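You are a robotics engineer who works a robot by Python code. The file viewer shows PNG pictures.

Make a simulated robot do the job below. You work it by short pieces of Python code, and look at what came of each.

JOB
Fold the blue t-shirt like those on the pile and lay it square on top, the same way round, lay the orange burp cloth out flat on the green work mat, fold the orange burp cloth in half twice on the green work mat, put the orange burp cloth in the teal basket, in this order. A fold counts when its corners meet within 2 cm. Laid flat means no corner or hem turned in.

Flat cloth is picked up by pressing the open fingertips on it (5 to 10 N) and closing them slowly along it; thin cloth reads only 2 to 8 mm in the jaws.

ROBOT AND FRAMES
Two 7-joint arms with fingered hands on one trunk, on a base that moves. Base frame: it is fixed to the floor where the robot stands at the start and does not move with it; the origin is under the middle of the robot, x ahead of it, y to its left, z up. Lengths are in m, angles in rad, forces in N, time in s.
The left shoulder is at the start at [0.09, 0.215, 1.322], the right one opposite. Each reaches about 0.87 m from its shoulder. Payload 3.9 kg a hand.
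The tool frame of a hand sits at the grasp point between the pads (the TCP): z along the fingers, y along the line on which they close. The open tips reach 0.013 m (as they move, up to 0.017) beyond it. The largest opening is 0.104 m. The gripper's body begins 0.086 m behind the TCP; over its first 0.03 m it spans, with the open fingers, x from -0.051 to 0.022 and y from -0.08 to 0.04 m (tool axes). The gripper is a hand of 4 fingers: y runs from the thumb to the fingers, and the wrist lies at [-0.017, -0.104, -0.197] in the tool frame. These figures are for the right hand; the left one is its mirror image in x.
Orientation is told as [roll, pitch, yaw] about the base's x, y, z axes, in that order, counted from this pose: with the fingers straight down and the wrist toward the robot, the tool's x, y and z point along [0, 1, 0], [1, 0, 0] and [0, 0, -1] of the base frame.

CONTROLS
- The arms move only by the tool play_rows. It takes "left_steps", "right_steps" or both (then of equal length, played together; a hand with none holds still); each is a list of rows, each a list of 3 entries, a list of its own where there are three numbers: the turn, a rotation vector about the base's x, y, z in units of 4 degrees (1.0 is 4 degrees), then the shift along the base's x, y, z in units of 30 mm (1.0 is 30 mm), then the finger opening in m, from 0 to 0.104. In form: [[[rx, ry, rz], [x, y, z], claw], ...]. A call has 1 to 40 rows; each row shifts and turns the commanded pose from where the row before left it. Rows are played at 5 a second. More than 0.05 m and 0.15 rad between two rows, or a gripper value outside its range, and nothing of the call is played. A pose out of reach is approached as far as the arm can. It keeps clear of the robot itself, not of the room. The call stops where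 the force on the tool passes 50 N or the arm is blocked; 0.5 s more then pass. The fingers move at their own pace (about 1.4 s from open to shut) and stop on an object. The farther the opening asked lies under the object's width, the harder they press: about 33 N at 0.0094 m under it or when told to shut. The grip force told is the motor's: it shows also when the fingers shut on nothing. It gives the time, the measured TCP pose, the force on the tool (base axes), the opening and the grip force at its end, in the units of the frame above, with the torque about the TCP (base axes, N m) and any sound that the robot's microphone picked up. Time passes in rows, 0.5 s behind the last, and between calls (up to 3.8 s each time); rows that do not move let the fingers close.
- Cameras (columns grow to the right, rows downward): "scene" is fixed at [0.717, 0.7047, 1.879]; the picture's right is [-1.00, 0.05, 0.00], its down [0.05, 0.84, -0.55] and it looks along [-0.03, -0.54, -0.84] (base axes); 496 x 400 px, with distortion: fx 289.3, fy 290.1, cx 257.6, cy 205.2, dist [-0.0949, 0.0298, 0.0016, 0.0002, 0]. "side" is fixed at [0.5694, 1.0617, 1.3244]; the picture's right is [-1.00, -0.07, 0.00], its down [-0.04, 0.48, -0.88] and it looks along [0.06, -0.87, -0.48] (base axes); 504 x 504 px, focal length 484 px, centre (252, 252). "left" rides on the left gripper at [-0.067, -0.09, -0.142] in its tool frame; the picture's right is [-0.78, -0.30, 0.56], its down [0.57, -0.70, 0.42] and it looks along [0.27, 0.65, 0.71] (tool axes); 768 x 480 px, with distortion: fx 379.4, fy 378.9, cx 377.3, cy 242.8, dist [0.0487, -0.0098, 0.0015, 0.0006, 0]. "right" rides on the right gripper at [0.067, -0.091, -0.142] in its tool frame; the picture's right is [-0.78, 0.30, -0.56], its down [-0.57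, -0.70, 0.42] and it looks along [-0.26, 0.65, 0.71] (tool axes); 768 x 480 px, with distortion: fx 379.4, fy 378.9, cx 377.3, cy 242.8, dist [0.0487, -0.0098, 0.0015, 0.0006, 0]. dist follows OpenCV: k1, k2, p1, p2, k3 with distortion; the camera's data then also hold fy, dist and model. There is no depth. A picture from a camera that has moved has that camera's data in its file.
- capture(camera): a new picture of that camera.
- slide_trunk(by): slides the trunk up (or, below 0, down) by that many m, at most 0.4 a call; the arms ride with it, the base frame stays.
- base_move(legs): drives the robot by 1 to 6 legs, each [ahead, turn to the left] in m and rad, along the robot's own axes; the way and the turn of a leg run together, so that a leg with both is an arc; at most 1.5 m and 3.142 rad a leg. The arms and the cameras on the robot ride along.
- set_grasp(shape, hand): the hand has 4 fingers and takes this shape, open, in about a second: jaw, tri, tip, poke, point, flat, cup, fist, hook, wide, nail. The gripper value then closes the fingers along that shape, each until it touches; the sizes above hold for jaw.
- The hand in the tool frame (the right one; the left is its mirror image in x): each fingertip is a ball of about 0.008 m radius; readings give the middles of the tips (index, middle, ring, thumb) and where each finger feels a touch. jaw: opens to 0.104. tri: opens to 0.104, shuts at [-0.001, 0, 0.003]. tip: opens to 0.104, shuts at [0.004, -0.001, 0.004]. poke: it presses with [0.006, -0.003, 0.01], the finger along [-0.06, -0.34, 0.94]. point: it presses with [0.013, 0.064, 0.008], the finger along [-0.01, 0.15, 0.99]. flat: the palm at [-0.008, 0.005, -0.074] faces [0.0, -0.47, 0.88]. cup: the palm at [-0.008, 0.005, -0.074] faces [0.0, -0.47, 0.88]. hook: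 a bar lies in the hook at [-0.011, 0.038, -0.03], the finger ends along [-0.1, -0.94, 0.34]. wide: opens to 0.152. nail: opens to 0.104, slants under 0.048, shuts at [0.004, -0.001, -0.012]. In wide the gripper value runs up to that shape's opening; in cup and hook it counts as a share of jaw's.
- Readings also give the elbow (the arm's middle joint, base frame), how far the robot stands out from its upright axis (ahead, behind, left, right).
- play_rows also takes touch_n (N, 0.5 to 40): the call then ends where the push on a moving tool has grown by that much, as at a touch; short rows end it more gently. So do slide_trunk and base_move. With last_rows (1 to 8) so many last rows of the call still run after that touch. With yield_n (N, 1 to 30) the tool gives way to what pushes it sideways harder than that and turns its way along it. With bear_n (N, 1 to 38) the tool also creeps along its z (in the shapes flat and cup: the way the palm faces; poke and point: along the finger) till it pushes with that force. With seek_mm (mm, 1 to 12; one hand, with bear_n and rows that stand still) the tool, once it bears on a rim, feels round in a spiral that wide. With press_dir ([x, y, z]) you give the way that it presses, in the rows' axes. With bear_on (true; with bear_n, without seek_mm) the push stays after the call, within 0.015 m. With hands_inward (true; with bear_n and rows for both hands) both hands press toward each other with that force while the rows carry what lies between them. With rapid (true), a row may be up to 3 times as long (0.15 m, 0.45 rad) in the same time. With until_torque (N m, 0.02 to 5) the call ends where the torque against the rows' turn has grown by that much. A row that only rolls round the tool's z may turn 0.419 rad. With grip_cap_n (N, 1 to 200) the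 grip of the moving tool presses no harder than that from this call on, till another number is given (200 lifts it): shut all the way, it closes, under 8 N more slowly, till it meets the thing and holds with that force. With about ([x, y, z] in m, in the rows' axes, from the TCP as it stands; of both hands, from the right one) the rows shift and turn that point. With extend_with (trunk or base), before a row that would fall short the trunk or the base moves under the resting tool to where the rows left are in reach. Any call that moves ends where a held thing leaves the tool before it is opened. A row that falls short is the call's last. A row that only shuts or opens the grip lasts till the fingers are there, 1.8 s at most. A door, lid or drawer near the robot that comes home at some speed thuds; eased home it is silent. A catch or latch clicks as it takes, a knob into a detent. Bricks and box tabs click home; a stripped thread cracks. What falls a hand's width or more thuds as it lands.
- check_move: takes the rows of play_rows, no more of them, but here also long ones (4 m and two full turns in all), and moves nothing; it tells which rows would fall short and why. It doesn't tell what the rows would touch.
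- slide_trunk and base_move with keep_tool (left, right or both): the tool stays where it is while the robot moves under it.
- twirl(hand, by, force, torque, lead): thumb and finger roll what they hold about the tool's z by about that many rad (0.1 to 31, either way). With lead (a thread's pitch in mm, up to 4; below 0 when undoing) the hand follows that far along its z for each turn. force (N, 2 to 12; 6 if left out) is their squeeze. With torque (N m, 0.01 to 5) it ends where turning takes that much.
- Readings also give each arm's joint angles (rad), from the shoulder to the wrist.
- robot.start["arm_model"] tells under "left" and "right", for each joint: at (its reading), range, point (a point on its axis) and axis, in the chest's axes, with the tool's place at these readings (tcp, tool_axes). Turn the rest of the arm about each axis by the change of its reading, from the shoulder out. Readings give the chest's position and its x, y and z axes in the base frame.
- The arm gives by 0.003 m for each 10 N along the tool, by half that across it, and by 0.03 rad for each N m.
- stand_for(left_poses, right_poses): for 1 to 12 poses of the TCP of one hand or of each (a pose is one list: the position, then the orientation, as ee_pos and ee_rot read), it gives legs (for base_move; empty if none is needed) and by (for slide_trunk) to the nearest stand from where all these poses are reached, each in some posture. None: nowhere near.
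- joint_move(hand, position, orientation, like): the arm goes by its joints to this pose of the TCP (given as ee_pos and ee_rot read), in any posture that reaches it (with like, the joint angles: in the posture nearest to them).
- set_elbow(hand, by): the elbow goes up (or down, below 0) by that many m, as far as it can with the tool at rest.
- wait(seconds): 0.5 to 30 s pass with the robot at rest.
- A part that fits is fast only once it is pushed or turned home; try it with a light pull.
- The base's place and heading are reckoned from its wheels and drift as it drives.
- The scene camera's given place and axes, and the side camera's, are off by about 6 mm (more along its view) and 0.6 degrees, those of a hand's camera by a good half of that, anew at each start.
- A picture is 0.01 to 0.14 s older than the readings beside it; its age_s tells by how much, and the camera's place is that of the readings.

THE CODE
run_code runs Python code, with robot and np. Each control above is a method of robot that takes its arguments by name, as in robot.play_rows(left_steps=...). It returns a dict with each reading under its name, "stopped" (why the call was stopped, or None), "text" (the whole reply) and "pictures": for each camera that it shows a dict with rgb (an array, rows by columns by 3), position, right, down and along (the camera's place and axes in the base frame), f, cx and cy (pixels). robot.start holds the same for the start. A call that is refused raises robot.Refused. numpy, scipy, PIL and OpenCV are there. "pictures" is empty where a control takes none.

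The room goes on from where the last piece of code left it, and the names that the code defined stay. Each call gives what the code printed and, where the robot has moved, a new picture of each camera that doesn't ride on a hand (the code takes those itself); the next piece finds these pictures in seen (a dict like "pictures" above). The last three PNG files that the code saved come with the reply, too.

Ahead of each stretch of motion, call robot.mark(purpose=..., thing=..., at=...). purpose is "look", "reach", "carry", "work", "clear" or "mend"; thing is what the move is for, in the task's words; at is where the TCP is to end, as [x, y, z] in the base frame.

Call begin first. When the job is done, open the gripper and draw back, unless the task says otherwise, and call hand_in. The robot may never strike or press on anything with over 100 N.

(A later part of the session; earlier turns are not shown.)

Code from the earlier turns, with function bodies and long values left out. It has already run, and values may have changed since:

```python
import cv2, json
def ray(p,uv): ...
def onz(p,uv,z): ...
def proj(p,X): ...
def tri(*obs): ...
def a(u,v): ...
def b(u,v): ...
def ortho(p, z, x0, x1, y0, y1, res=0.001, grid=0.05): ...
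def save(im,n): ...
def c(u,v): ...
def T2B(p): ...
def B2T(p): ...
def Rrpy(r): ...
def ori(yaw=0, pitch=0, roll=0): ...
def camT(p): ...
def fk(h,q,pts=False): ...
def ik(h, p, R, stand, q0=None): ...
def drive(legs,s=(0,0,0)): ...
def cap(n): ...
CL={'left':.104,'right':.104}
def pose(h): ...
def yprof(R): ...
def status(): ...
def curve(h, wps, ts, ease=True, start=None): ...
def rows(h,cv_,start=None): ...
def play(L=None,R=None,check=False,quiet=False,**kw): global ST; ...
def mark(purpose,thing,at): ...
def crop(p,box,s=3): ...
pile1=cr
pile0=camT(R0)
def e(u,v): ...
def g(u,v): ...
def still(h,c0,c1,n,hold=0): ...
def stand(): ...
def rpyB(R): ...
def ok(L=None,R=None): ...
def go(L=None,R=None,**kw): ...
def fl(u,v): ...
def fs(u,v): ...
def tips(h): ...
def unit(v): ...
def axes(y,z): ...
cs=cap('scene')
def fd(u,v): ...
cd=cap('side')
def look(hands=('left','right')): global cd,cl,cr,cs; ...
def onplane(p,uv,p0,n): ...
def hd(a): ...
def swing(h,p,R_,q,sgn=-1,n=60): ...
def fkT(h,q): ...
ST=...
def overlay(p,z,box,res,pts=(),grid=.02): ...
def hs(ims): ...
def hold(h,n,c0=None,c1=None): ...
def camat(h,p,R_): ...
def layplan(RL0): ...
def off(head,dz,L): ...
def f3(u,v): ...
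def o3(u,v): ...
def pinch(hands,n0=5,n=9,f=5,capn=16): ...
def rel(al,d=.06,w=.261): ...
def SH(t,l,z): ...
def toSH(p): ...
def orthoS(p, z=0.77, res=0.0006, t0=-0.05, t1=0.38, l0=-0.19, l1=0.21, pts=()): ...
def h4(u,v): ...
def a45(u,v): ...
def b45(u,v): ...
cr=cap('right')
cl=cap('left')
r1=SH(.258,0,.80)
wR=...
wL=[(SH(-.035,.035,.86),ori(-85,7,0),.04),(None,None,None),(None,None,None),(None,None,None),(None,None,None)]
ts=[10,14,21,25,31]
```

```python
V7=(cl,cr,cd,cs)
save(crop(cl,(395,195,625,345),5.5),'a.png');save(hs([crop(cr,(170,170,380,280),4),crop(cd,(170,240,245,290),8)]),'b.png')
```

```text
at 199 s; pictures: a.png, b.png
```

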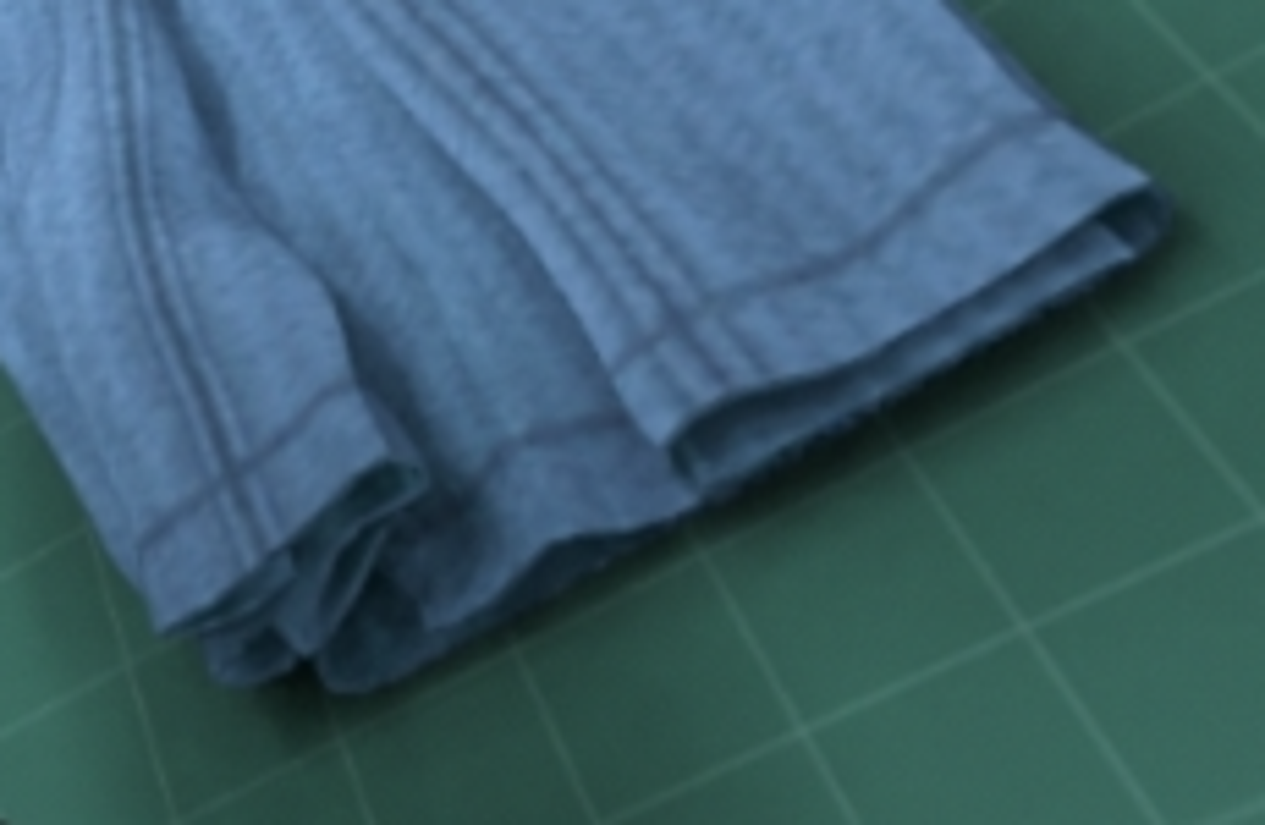

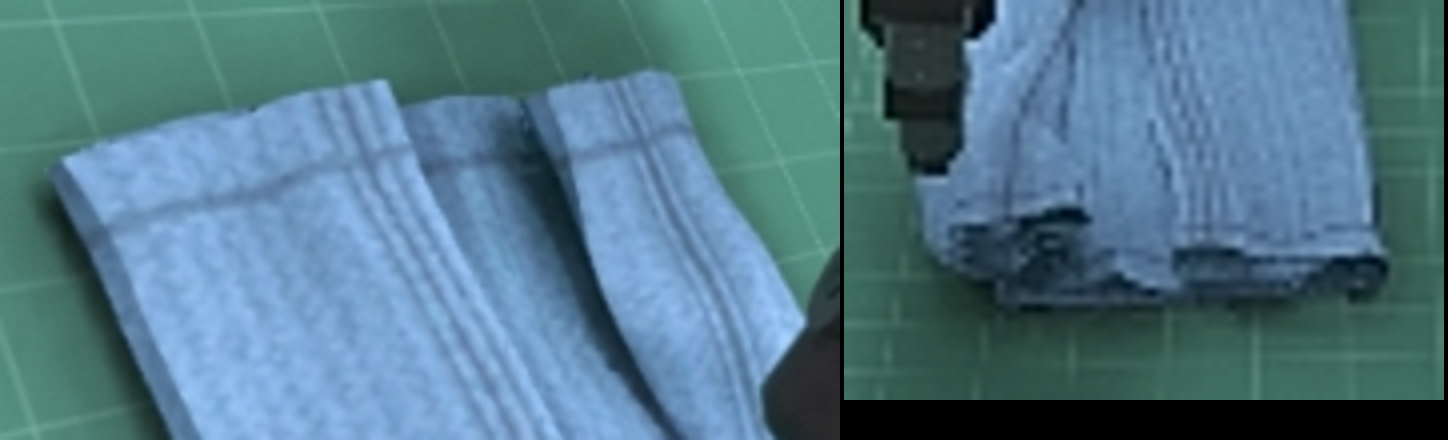

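```python
gR=SH(.015,-.061,0);gL=SH(.014,.026,0);print(gR,gL)
cL=curve('left',[(gL+[0,.01,.825],ori(-90,20,0),.036)],[11])
cR=curve('right',[(gR+[0,0,.815],ori(90,2,0),.04)],[11])
mark('reach','blue t-shirt',gR+[0,0,.776])
go(cL,cR)
cl=cap('left');cr=cap('right');save(np.vstack([cl['rgb'],cr['rgb']]),'a.png')
save(hs([orthoS(cl,.785,.0003,-.06,.1,-.1,.08,tips('left')),orthoS(cr,.772,.0003,-.06,.1,-.1,.08,tips('right'))]),'b.png')
```

```text
[0.7026 0.0599 0.    ] [0.7894 0.066  0.    ]
t 201.6 stopped None
left [0.7867 0.0748 0.824 ] ypr [-90.1  19.9   0.3] F [-1.4 -1.4  0.2] w 0.0365 gf 0.1 elb [0.46 0.21 1.02] q [0.466, 0.674, -0.173, 1.237, 1.702, -1.546, -1.464]
right [0.7018 0.0611 0.816 ] ypr [90.   2.  -0.1] F [-0.2 -0.7  0.2] w 0.0388 gf 0.1 elb [ 0.59 -0.33  1.17] q [1.491, 0.148, -1.751, 1.302, 1.784, -0.424, -0.3]
at 202 s; pictures: scene, side, a.png, b.png
```

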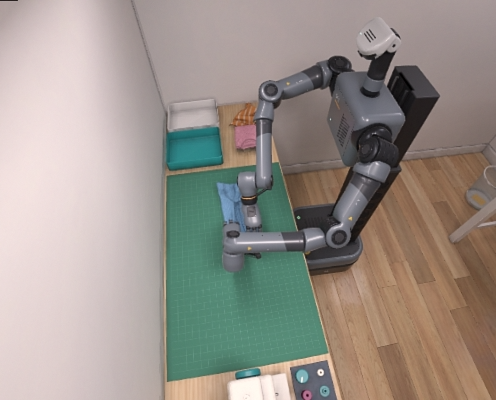

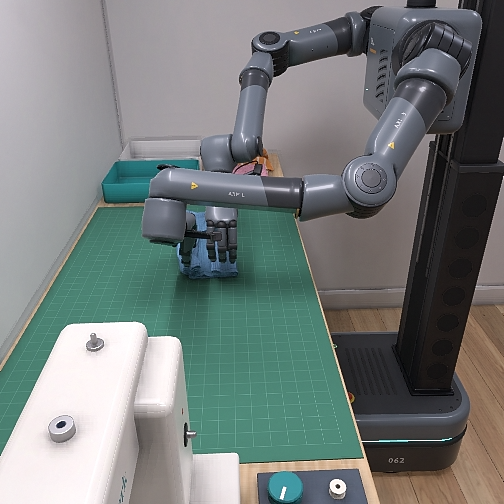

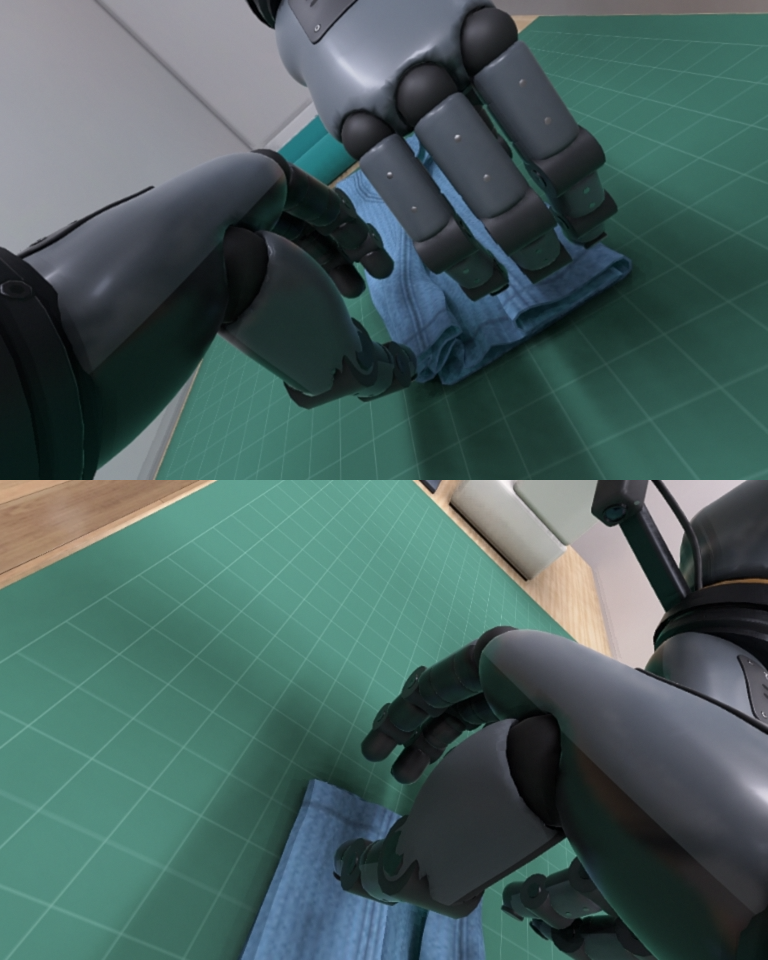

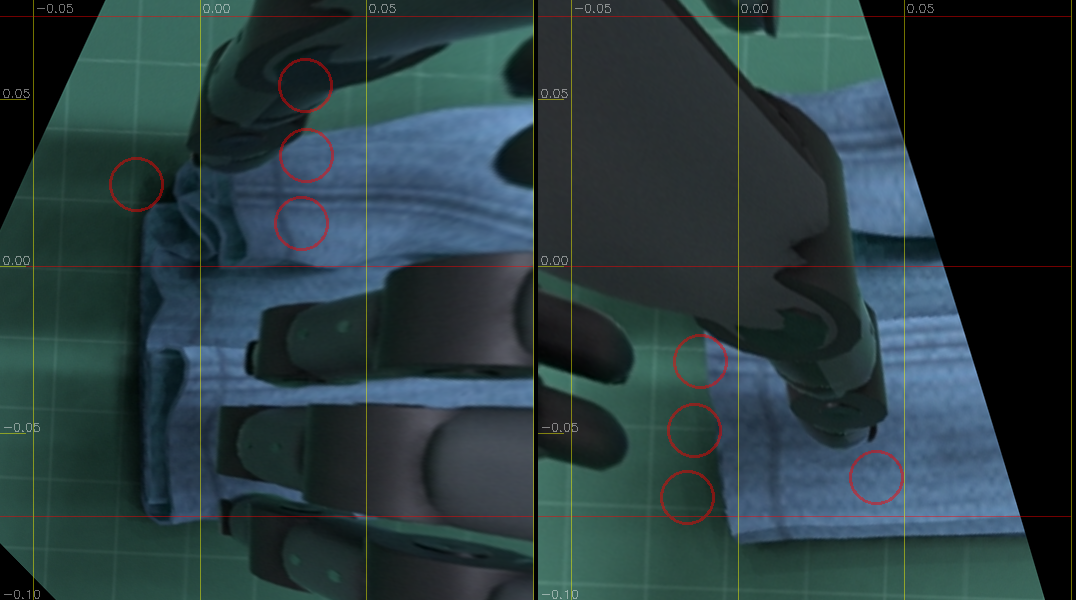

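```python
go(curve('left',[(SH(.011,.027,.79),None,.036)],[5]),curve('right',[(SH(.012,-.062,.783),None,.04)],[5]),quiet=True)
def pinch2(h,shift,n0=5,n=8,f=7,capn=16):
    p,R_=pose(h);y_=unit(R_[:,1]*[1,1,0]);c0=CL[h]
    cv_=hold(h,n0)+[(p+y_*shift*k/n,R_,c0*(1-k/n)) for k in range(1,n+1)]+[(p+y_*shift,R_,0)]*2
    play(**{h[0].upper():cv_},bear_n=f,grip_cap_n=capn);print(h,ST[h+'_fingertips'])
pinch2('right',-.012)
cl=cap('left');cr=cap('right');save(hs([crop(cl,(330,200,650,420),2.4),crop(cr,(240,220,480,460),2.4)]),'a.png')
```

```text
t 206.5 stopped None
left [0.7903 0.0686 0.7907] ypr [-90.1  19.9   0.3] F [-0.4  0.7 -0.3] w 0.0365 gf 0.0 elb [0.46 0.2  1.02] q [0.499, 0.621, -0.201, 1.115, 1.67, -1.522, -1.55]
right [0.7011 0.0518 0.774 ] ypr [90.   2.5 -0.5] F [-0.3  2.7  7.8] w 0.0104 gf 16.5 elb [ 0.58 -0.33  1.14] q [1.382, 0.117, -1.749, 1.22, 1.756, -0.41, -0.384]
right [[0.0085, 0.0119, 0.0036], [-0.0108, 0.0131, 0.003], [-0.0295, 0.0082, 0.0001], [0.0006, -0.0034, -0.0017]]
at 207 s; pictures: scene, side, a.png
```

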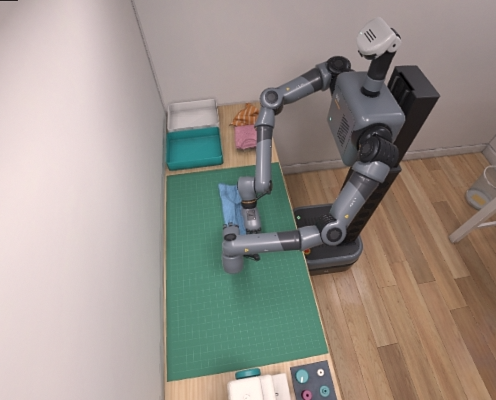

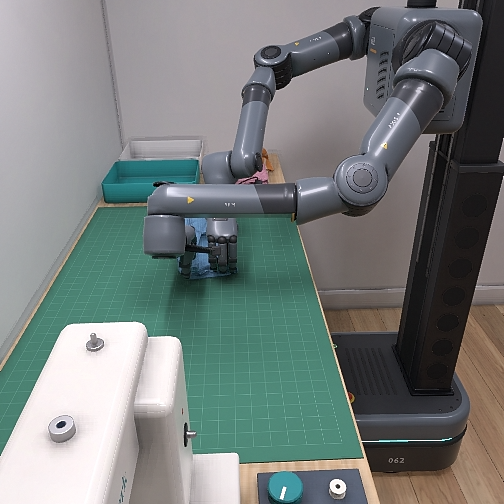

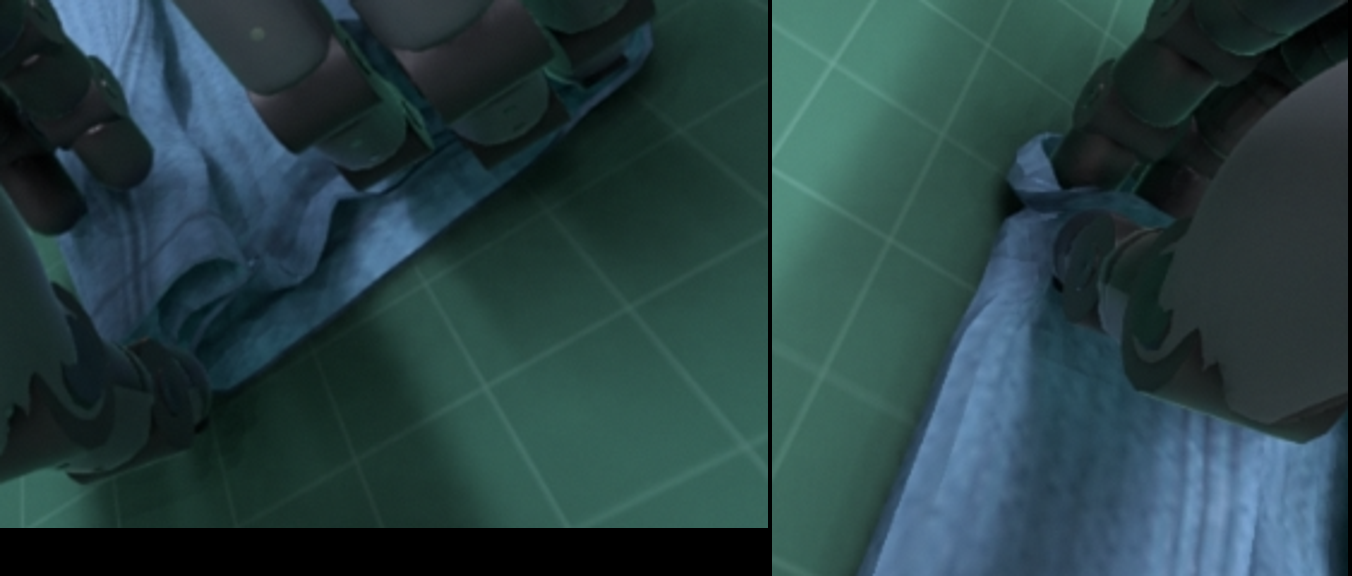

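```python
go(L=curve('left',[(SH(.019,.027,.786),None,.018),(SH(.021,.027,.783),None,0),(None,None,0)],[4,8,10]),grip_cap_n=16,quiet=True)
print(ST['left_grip_width'],ST['left_fingertips'])
cl=cap('left');im=crop(cl,(330,200,650,420),2.4)
mark('work','blue t-shirt',SH(.03,-.06,.82))
go(curve('left',[(SH(.024,.032,.797),ori(-90,16,0),0),(SH(.03,.044,.82),ori(-90,12,0),0)],[3,7]),curve('right',[(SH(.025,-.062,.79),ori(90,2,0),0),(SH(.031,-.062,.818),ori(90,0,0),0)],[3,7]))
look();save(hs([im,crop(cl,(330,180,690,480),2)]),'a.png');save(hs([cr['rgb'],crop(cd,(150,200,260,300),4.8)]),'b.png')
```

```text
0.007 [[-0.0073, 0.0097, 0.0044], [0.0122, 0.0096, 0.0035], [0.0301, 0.0054, -0.0005], [0.0001, -0.0037, 0.0002]]
t 211.4 stopped None
left [0.8098 0.0523 0.8183] ypr [-89.9  12.4  -0. ] F [ 0.5 -0.4 -0.4] w 0.0044 gf 15.8 elb [0.47 0.2  1.02] q [0.543, 0.635, -0.264, 1.237, 1.567, -1.494, -1.381]
right [0.7042 0.0417 0.8141] ypr [89.9 -0.3  0. ] F [ 0.6 -0.8 -0.9] w 0.0092 gf 16.2 elb [ 0.59 -0.34  1.18] q [1.482, 0.192, -1.742, 1.344, 1.738, -0.468, -0.274]
at 212 s; pictures: scene, side, a.png, b.png
```

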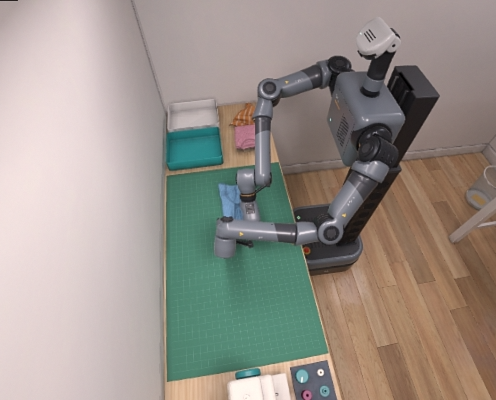

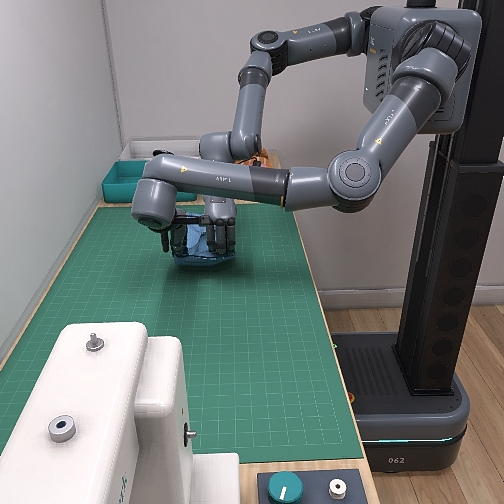

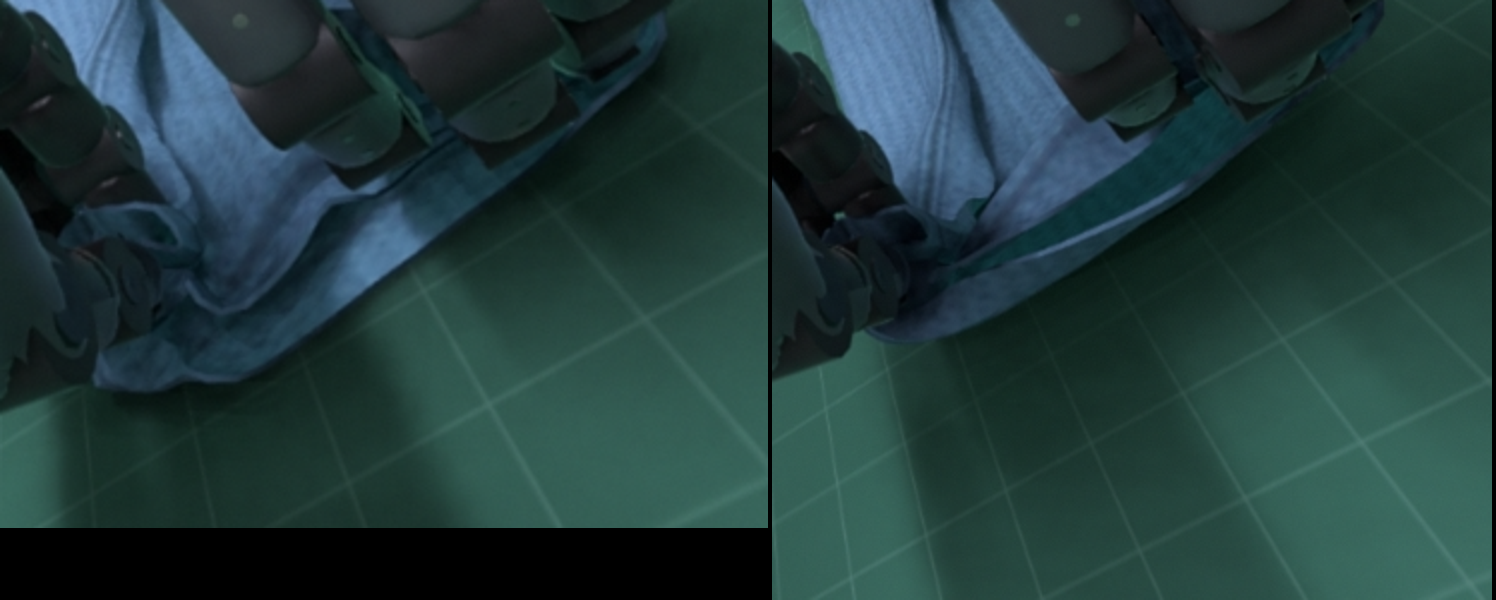

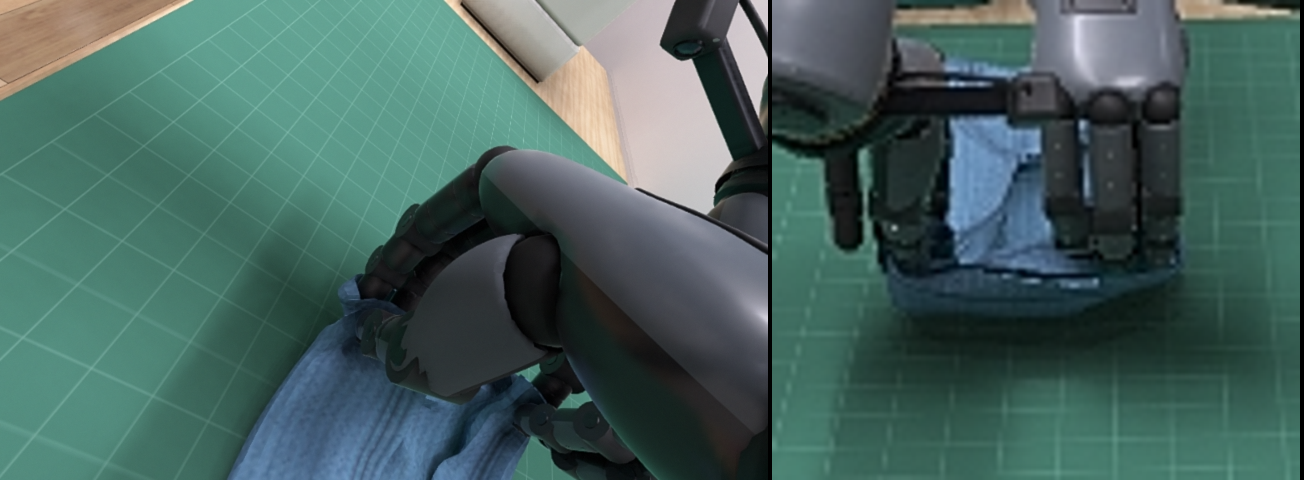

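```python
arc=[(.08,.858),(.15,.878),(.22,.866),(.262,.838),(.277,.816)]
wR=[(SH(t,-.061,z),ori(90,p_,0),0) for (t,z),p_ in zip(arc,(2,8,14,20,24))]
wL=[(SH(t,.053,z),ori(-88,p_,0),0) for (t,z),p_ in zip(arc,(8,2,-4,-10,-13))]
mark('work','blue t-shirt',wR[-1][0])
go(curve('left',wL,[4,9,14,18,21]),curve('right',wR,[4,9,14,18,21]))
look();save(np.vstack([cl['rgb'],cr['rgb']]),'a.png')
save(np.vstack([hs([orthoS(k,.78,.0005,.08,.38,-.12,.12) for k in kk]) for kk in((cs,cd),(cl,cr))]),'b.png');save(crop(cd,(150,170,270,270),8),'c.png')
```

```text
t 217.5 stopped None
left [ 0.8302 -0.1952  0.8168] ypr [-87.8 -13.1   0.1] F [ 0.2 -0.5  0.2] w 0.0044 gf 15.8 elb [0.55 0.05 1.05] q [0.908, 0.227, -0.777, 1.115, 1.068, -1.314, -0.754]
right [ 0.7162 -0.2011  0.8162] ypr [90.3 23.9  0.2] F [-0.3  0.1  0.4] w 0.0028 gf 16.0 elb [ 0.5  -0.58  1.11] q [0.857, 0.925, -1.197, 1.656, 2.285, -0.679, -1.37]
at 219 s; pictures: scene, side, a.png, b.png, c.png
```

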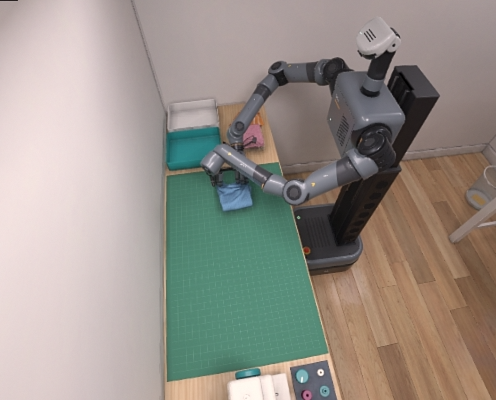

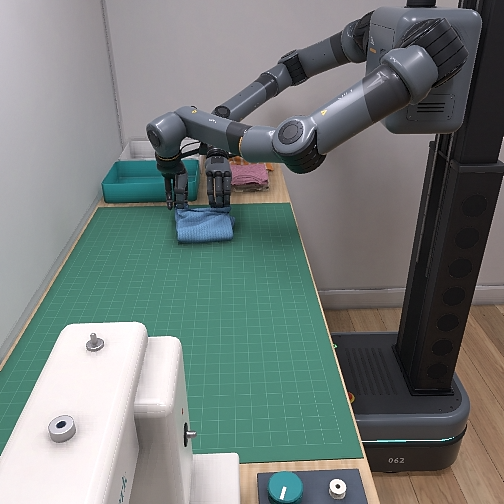

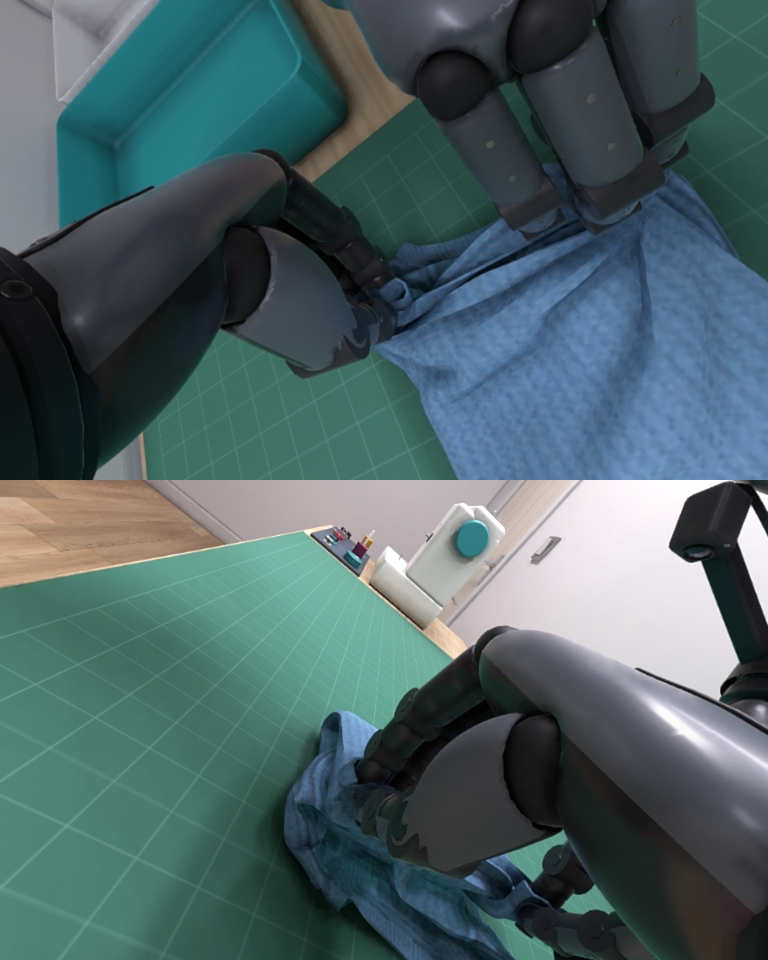

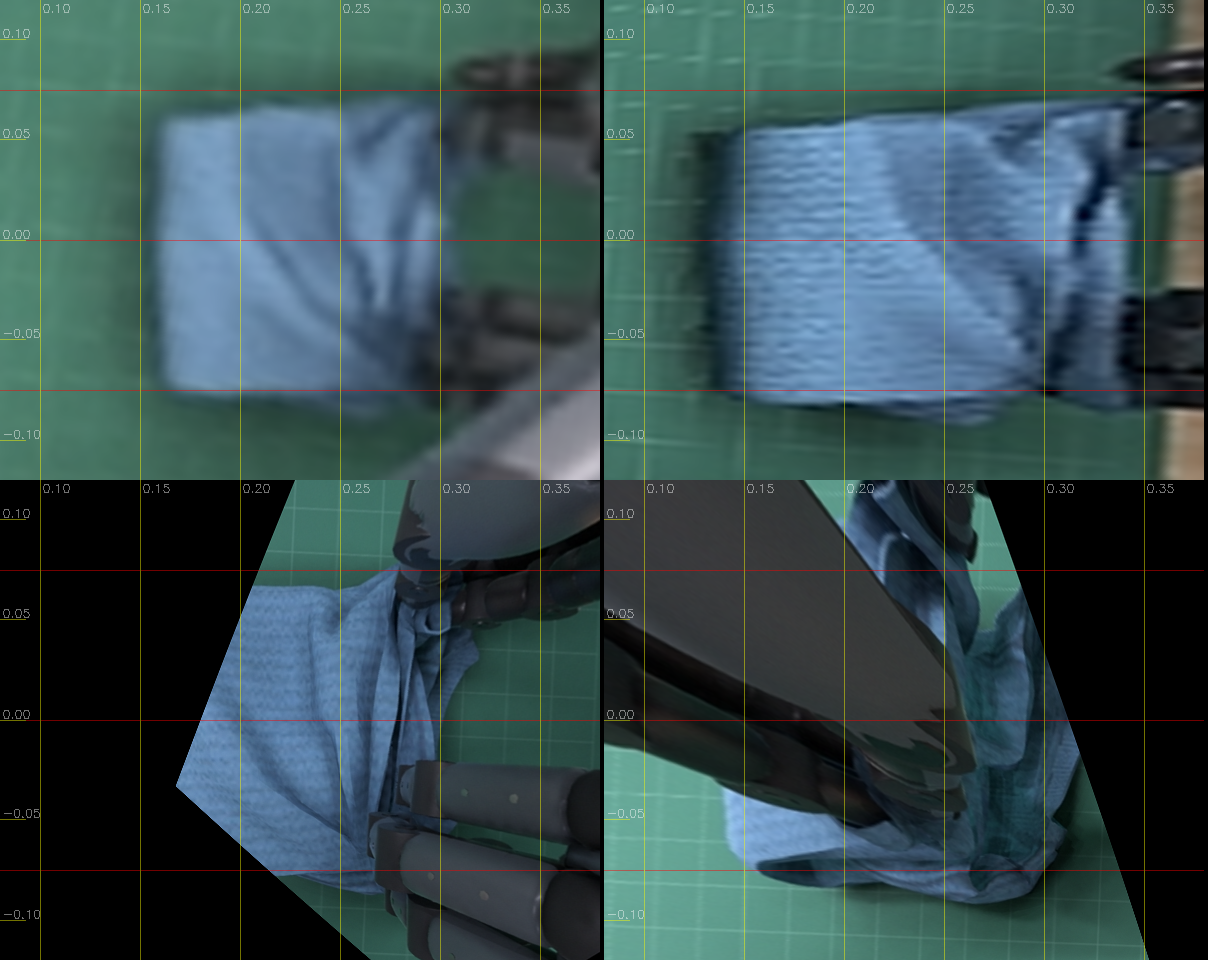

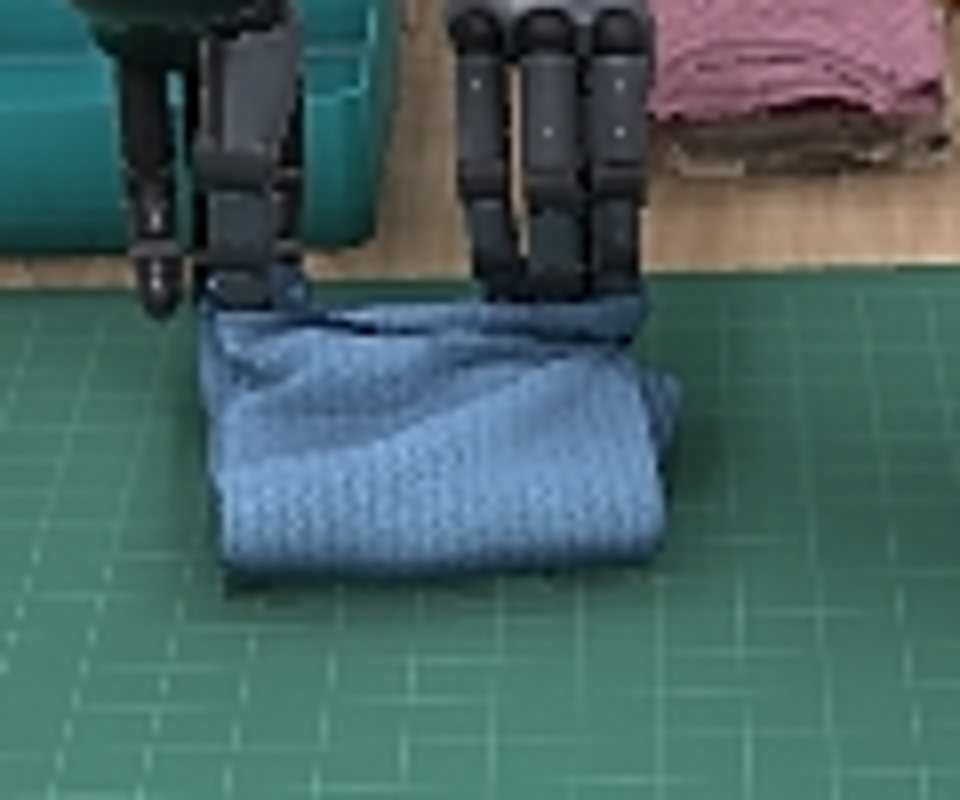

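```python
status()
look()
a=orthoS(cs,0.785,0.0007,0.08,0.42,-0.16,0.16,[])
save(hs([cl['rgb'],cr['rgb']]) if isinstance(cl,dict) else None,'a.png')
save(a,'b.png')
import inspect
```

```text
t 217.5 stopped None
left [ 0.8302 -0.1952  0.8168] ypr [-87.8 -13.1   0.1] F [ 0.2 -0.5  0.2] w 0.0044 gf 15.8 elb [0.55 0.05 1.05] q [0.908, 0.227, -0.777, 1.115, 1.068, -1.314, -0.754]
right [ 0.7162 -0.2011  0.8162] ypr [90.3 23.9  0.2] F [-0.3  0.1  0.4] w 0.0028 gf 16.0 elb [ 0.5  -0.58  1.11] q [0.857, 0.925, -1.197, 1.656, 2.285, -0.679, -1.37]
at 223 s; pictures: a.png, b.png
```

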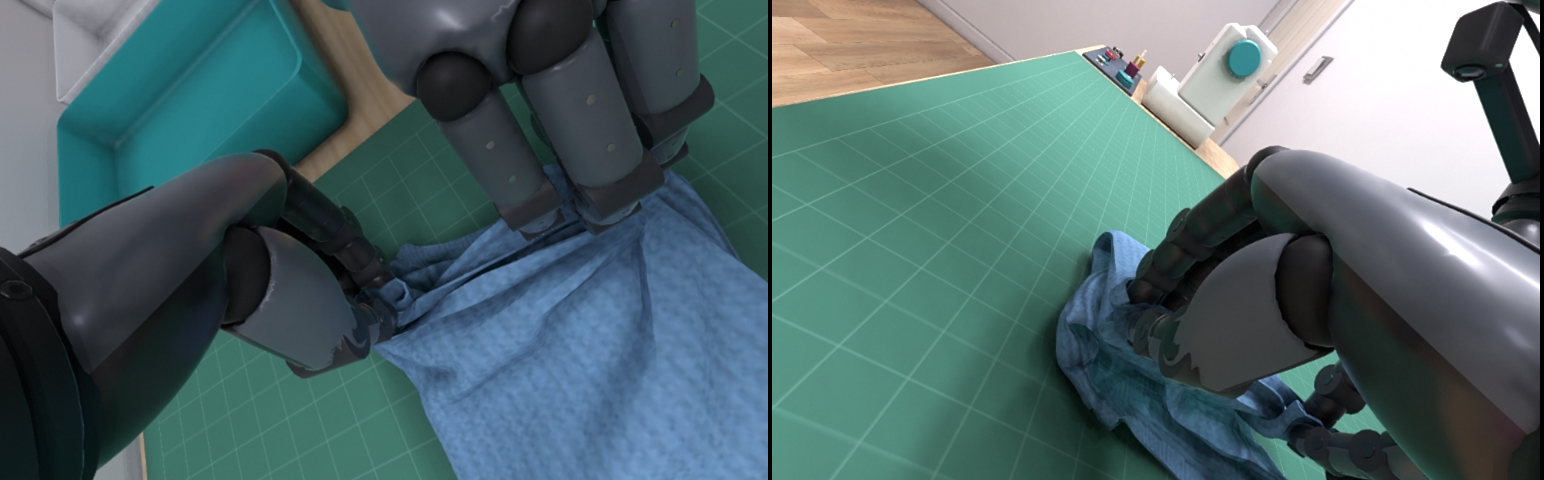

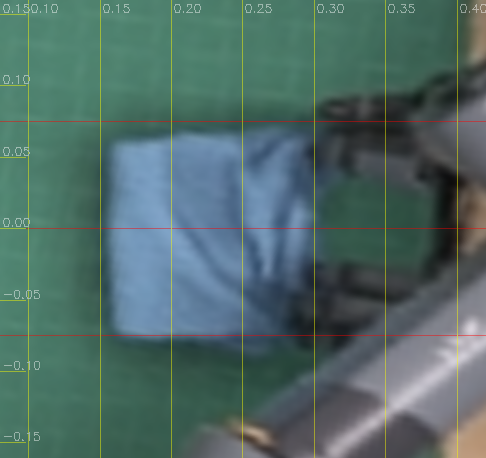

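```python
save(hs([cv2.resize(cs['rgb'],None,fx=2,fy=2,interpolation=cv2.INTER_CUBIC),cv2.resize(cd['rgb'],None,fx=1.587,fy=1.587,interpolation=cv2.INTER_CUBIC)[:800]]),'a.png')
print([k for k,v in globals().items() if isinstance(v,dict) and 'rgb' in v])
print(tips('left'),tips('right'))
print(pose('left'),pose('right'))
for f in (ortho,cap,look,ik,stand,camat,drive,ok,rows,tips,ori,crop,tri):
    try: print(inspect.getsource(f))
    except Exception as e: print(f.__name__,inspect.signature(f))
```

```text
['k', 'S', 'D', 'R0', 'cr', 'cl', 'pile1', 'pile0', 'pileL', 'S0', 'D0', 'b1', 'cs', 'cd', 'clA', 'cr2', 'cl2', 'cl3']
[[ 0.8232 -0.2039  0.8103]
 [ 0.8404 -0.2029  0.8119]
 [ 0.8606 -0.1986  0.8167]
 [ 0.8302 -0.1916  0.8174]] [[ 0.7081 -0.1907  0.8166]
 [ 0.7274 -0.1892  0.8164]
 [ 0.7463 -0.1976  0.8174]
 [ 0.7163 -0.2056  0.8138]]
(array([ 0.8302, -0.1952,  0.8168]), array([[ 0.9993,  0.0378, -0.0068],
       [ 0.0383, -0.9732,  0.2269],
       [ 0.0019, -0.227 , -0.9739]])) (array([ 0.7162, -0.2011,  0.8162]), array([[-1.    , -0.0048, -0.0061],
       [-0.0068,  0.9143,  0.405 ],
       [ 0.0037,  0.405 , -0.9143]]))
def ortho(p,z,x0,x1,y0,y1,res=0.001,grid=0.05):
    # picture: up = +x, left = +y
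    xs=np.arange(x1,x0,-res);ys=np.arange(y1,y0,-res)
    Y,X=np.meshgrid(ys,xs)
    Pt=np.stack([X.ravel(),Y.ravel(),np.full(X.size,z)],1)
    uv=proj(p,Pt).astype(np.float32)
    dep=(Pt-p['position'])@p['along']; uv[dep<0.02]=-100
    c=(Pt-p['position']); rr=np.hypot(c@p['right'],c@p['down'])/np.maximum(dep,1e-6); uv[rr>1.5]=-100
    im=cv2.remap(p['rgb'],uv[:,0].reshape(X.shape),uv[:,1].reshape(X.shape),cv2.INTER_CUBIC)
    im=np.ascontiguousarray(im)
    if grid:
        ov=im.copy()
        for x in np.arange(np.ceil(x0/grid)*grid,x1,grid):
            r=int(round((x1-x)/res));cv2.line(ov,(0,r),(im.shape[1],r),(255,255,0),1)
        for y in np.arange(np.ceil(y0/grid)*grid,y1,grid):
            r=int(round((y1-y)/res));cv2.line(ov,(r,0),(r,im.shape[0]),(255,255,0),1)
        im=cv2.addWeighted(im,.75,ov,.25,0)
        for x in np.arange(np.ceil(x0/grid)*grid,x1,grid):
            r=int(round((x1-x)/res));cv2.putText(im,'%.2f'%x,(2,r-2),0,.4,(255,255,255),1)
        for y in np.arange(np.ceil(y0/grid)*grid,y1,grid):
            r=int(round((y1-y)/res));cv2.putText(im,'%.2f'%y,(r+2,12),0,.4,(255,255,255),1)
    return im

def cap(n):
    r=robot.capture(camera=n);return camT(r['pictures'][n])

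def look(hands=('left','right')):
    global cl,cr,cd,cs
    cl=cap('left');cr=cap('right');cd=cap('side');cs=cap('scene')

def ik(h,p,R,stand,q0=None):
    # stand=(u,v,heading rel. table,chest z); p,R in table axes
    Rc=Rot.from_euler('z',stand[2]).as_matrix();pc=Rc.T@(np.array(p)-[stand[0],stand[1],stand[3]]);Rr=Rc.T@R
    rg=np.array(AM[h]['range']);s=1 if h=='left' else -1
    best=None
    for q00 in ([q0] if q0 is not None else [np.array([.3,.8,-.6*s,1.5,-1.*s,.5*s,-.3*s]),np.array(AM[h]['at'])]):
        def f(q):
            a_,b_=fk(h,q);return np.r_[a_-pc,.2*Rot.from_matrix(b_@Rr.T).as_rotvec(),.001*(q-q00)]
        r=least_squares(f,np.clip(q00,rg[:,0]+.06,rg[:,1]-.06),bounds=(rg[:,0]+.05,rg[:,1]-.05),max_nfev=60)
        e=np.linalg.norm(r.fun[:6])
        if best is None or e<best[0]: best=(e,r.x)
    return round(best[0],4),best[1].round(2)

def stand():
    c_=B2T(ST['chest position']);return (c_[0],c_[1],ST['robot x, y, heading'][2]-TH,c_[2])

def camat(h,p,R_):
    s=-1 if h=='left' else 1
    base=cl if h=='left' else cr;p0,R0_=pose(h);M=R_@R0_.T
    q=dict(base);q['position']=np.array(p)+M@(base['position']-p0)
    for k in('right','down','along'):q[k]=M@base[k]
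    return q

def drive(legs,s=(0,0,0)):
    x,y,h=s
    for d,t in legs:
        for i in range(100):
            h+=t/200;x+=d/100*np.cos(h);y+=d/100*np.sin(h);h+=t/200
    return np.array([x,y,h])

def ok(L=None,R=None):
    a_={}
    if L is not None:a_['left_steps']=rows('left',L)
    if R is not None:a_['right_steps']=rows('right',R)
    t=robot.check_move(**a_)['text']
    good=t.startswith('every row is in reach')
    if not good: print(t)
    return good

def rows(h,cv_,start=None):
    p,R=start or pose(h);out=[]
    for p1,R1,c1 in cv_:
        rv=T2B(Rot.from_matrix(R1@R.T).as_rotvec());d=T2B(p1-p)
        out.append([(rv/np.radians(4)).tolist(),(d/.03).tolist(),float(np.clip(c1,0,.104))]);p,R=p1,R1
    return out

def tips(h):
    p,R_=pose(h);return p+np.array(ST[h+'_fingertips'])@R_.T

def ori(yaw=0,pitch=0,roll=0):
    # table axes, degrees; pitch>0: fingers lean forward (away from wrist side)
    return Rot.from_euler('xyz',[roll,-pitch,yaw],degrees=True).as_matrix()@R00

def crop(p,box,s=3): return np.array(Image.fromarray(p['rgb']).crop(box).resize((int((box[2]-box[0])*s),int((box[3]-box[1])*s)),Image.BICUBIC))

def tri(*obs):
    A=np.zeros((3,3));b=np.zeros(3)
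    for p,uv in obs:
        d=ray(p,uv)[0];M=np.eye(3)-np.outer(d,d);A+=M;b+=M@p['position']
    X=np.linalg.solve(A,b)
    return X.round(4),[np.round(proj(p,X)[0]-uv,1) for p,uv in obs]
at 223 s; pictures: a.png
```

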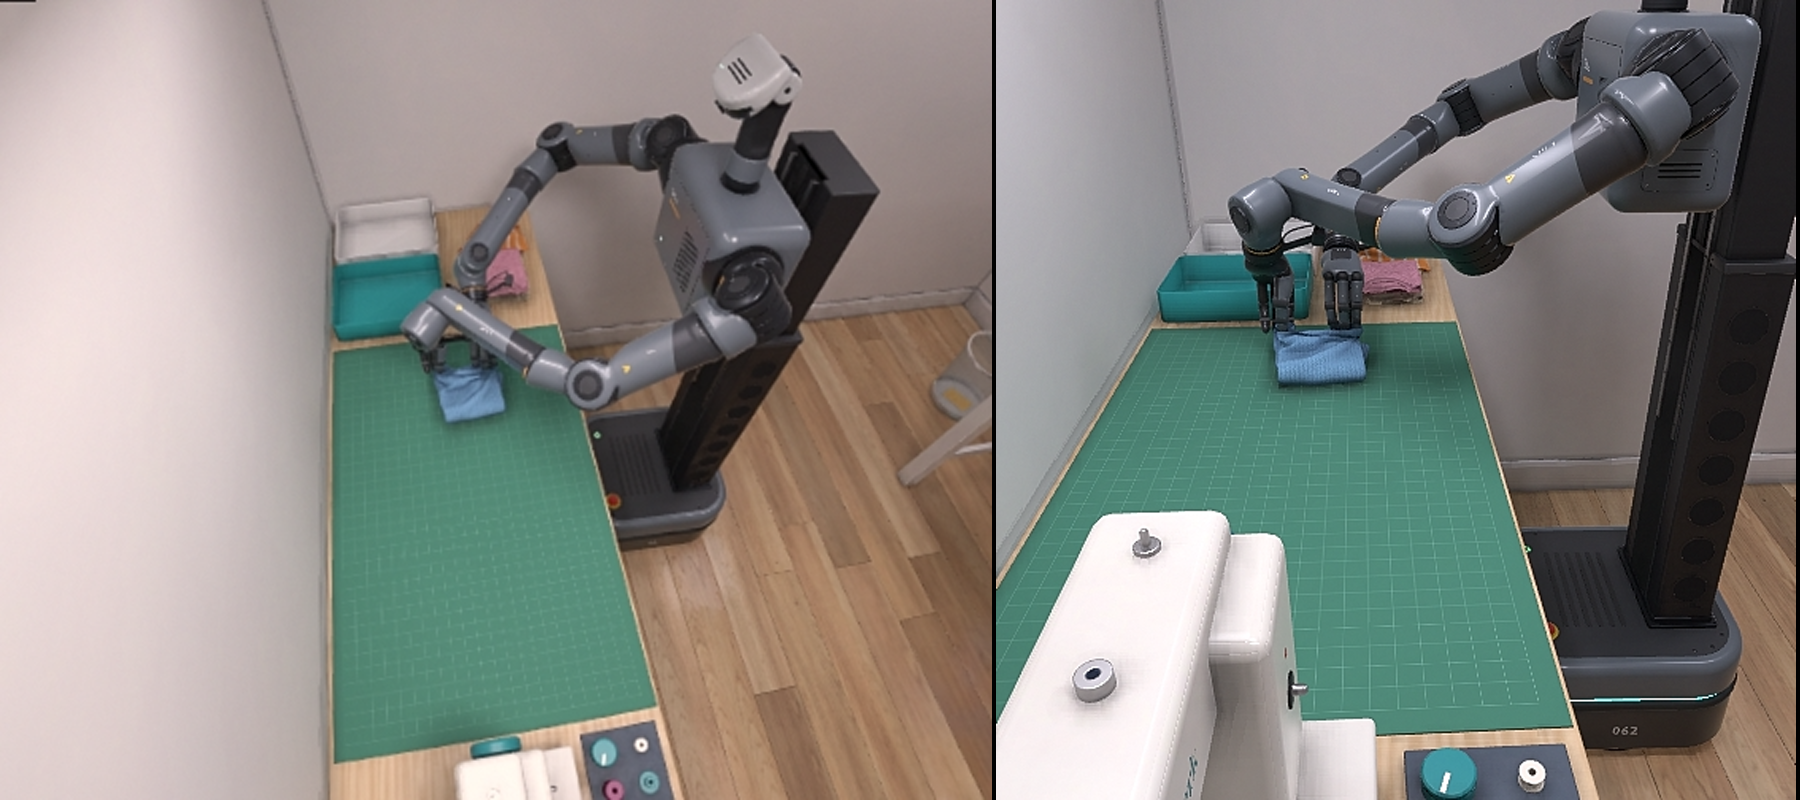

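```python
save(hs([pile1['rgb'],pile0['rgb']]),'a.png')
save(hs([crop(cd,(160,150,280,260),7),crop(cs,(190,110,290,220),7)]),'b.png')
save(hs([ortho(pile1,0.795,0.53,0.80,-0.82,-0.38,0.0006,0.02)]),'c.png')
```

```text
at 223 s; pictures: a.png, b.png, c.png
```

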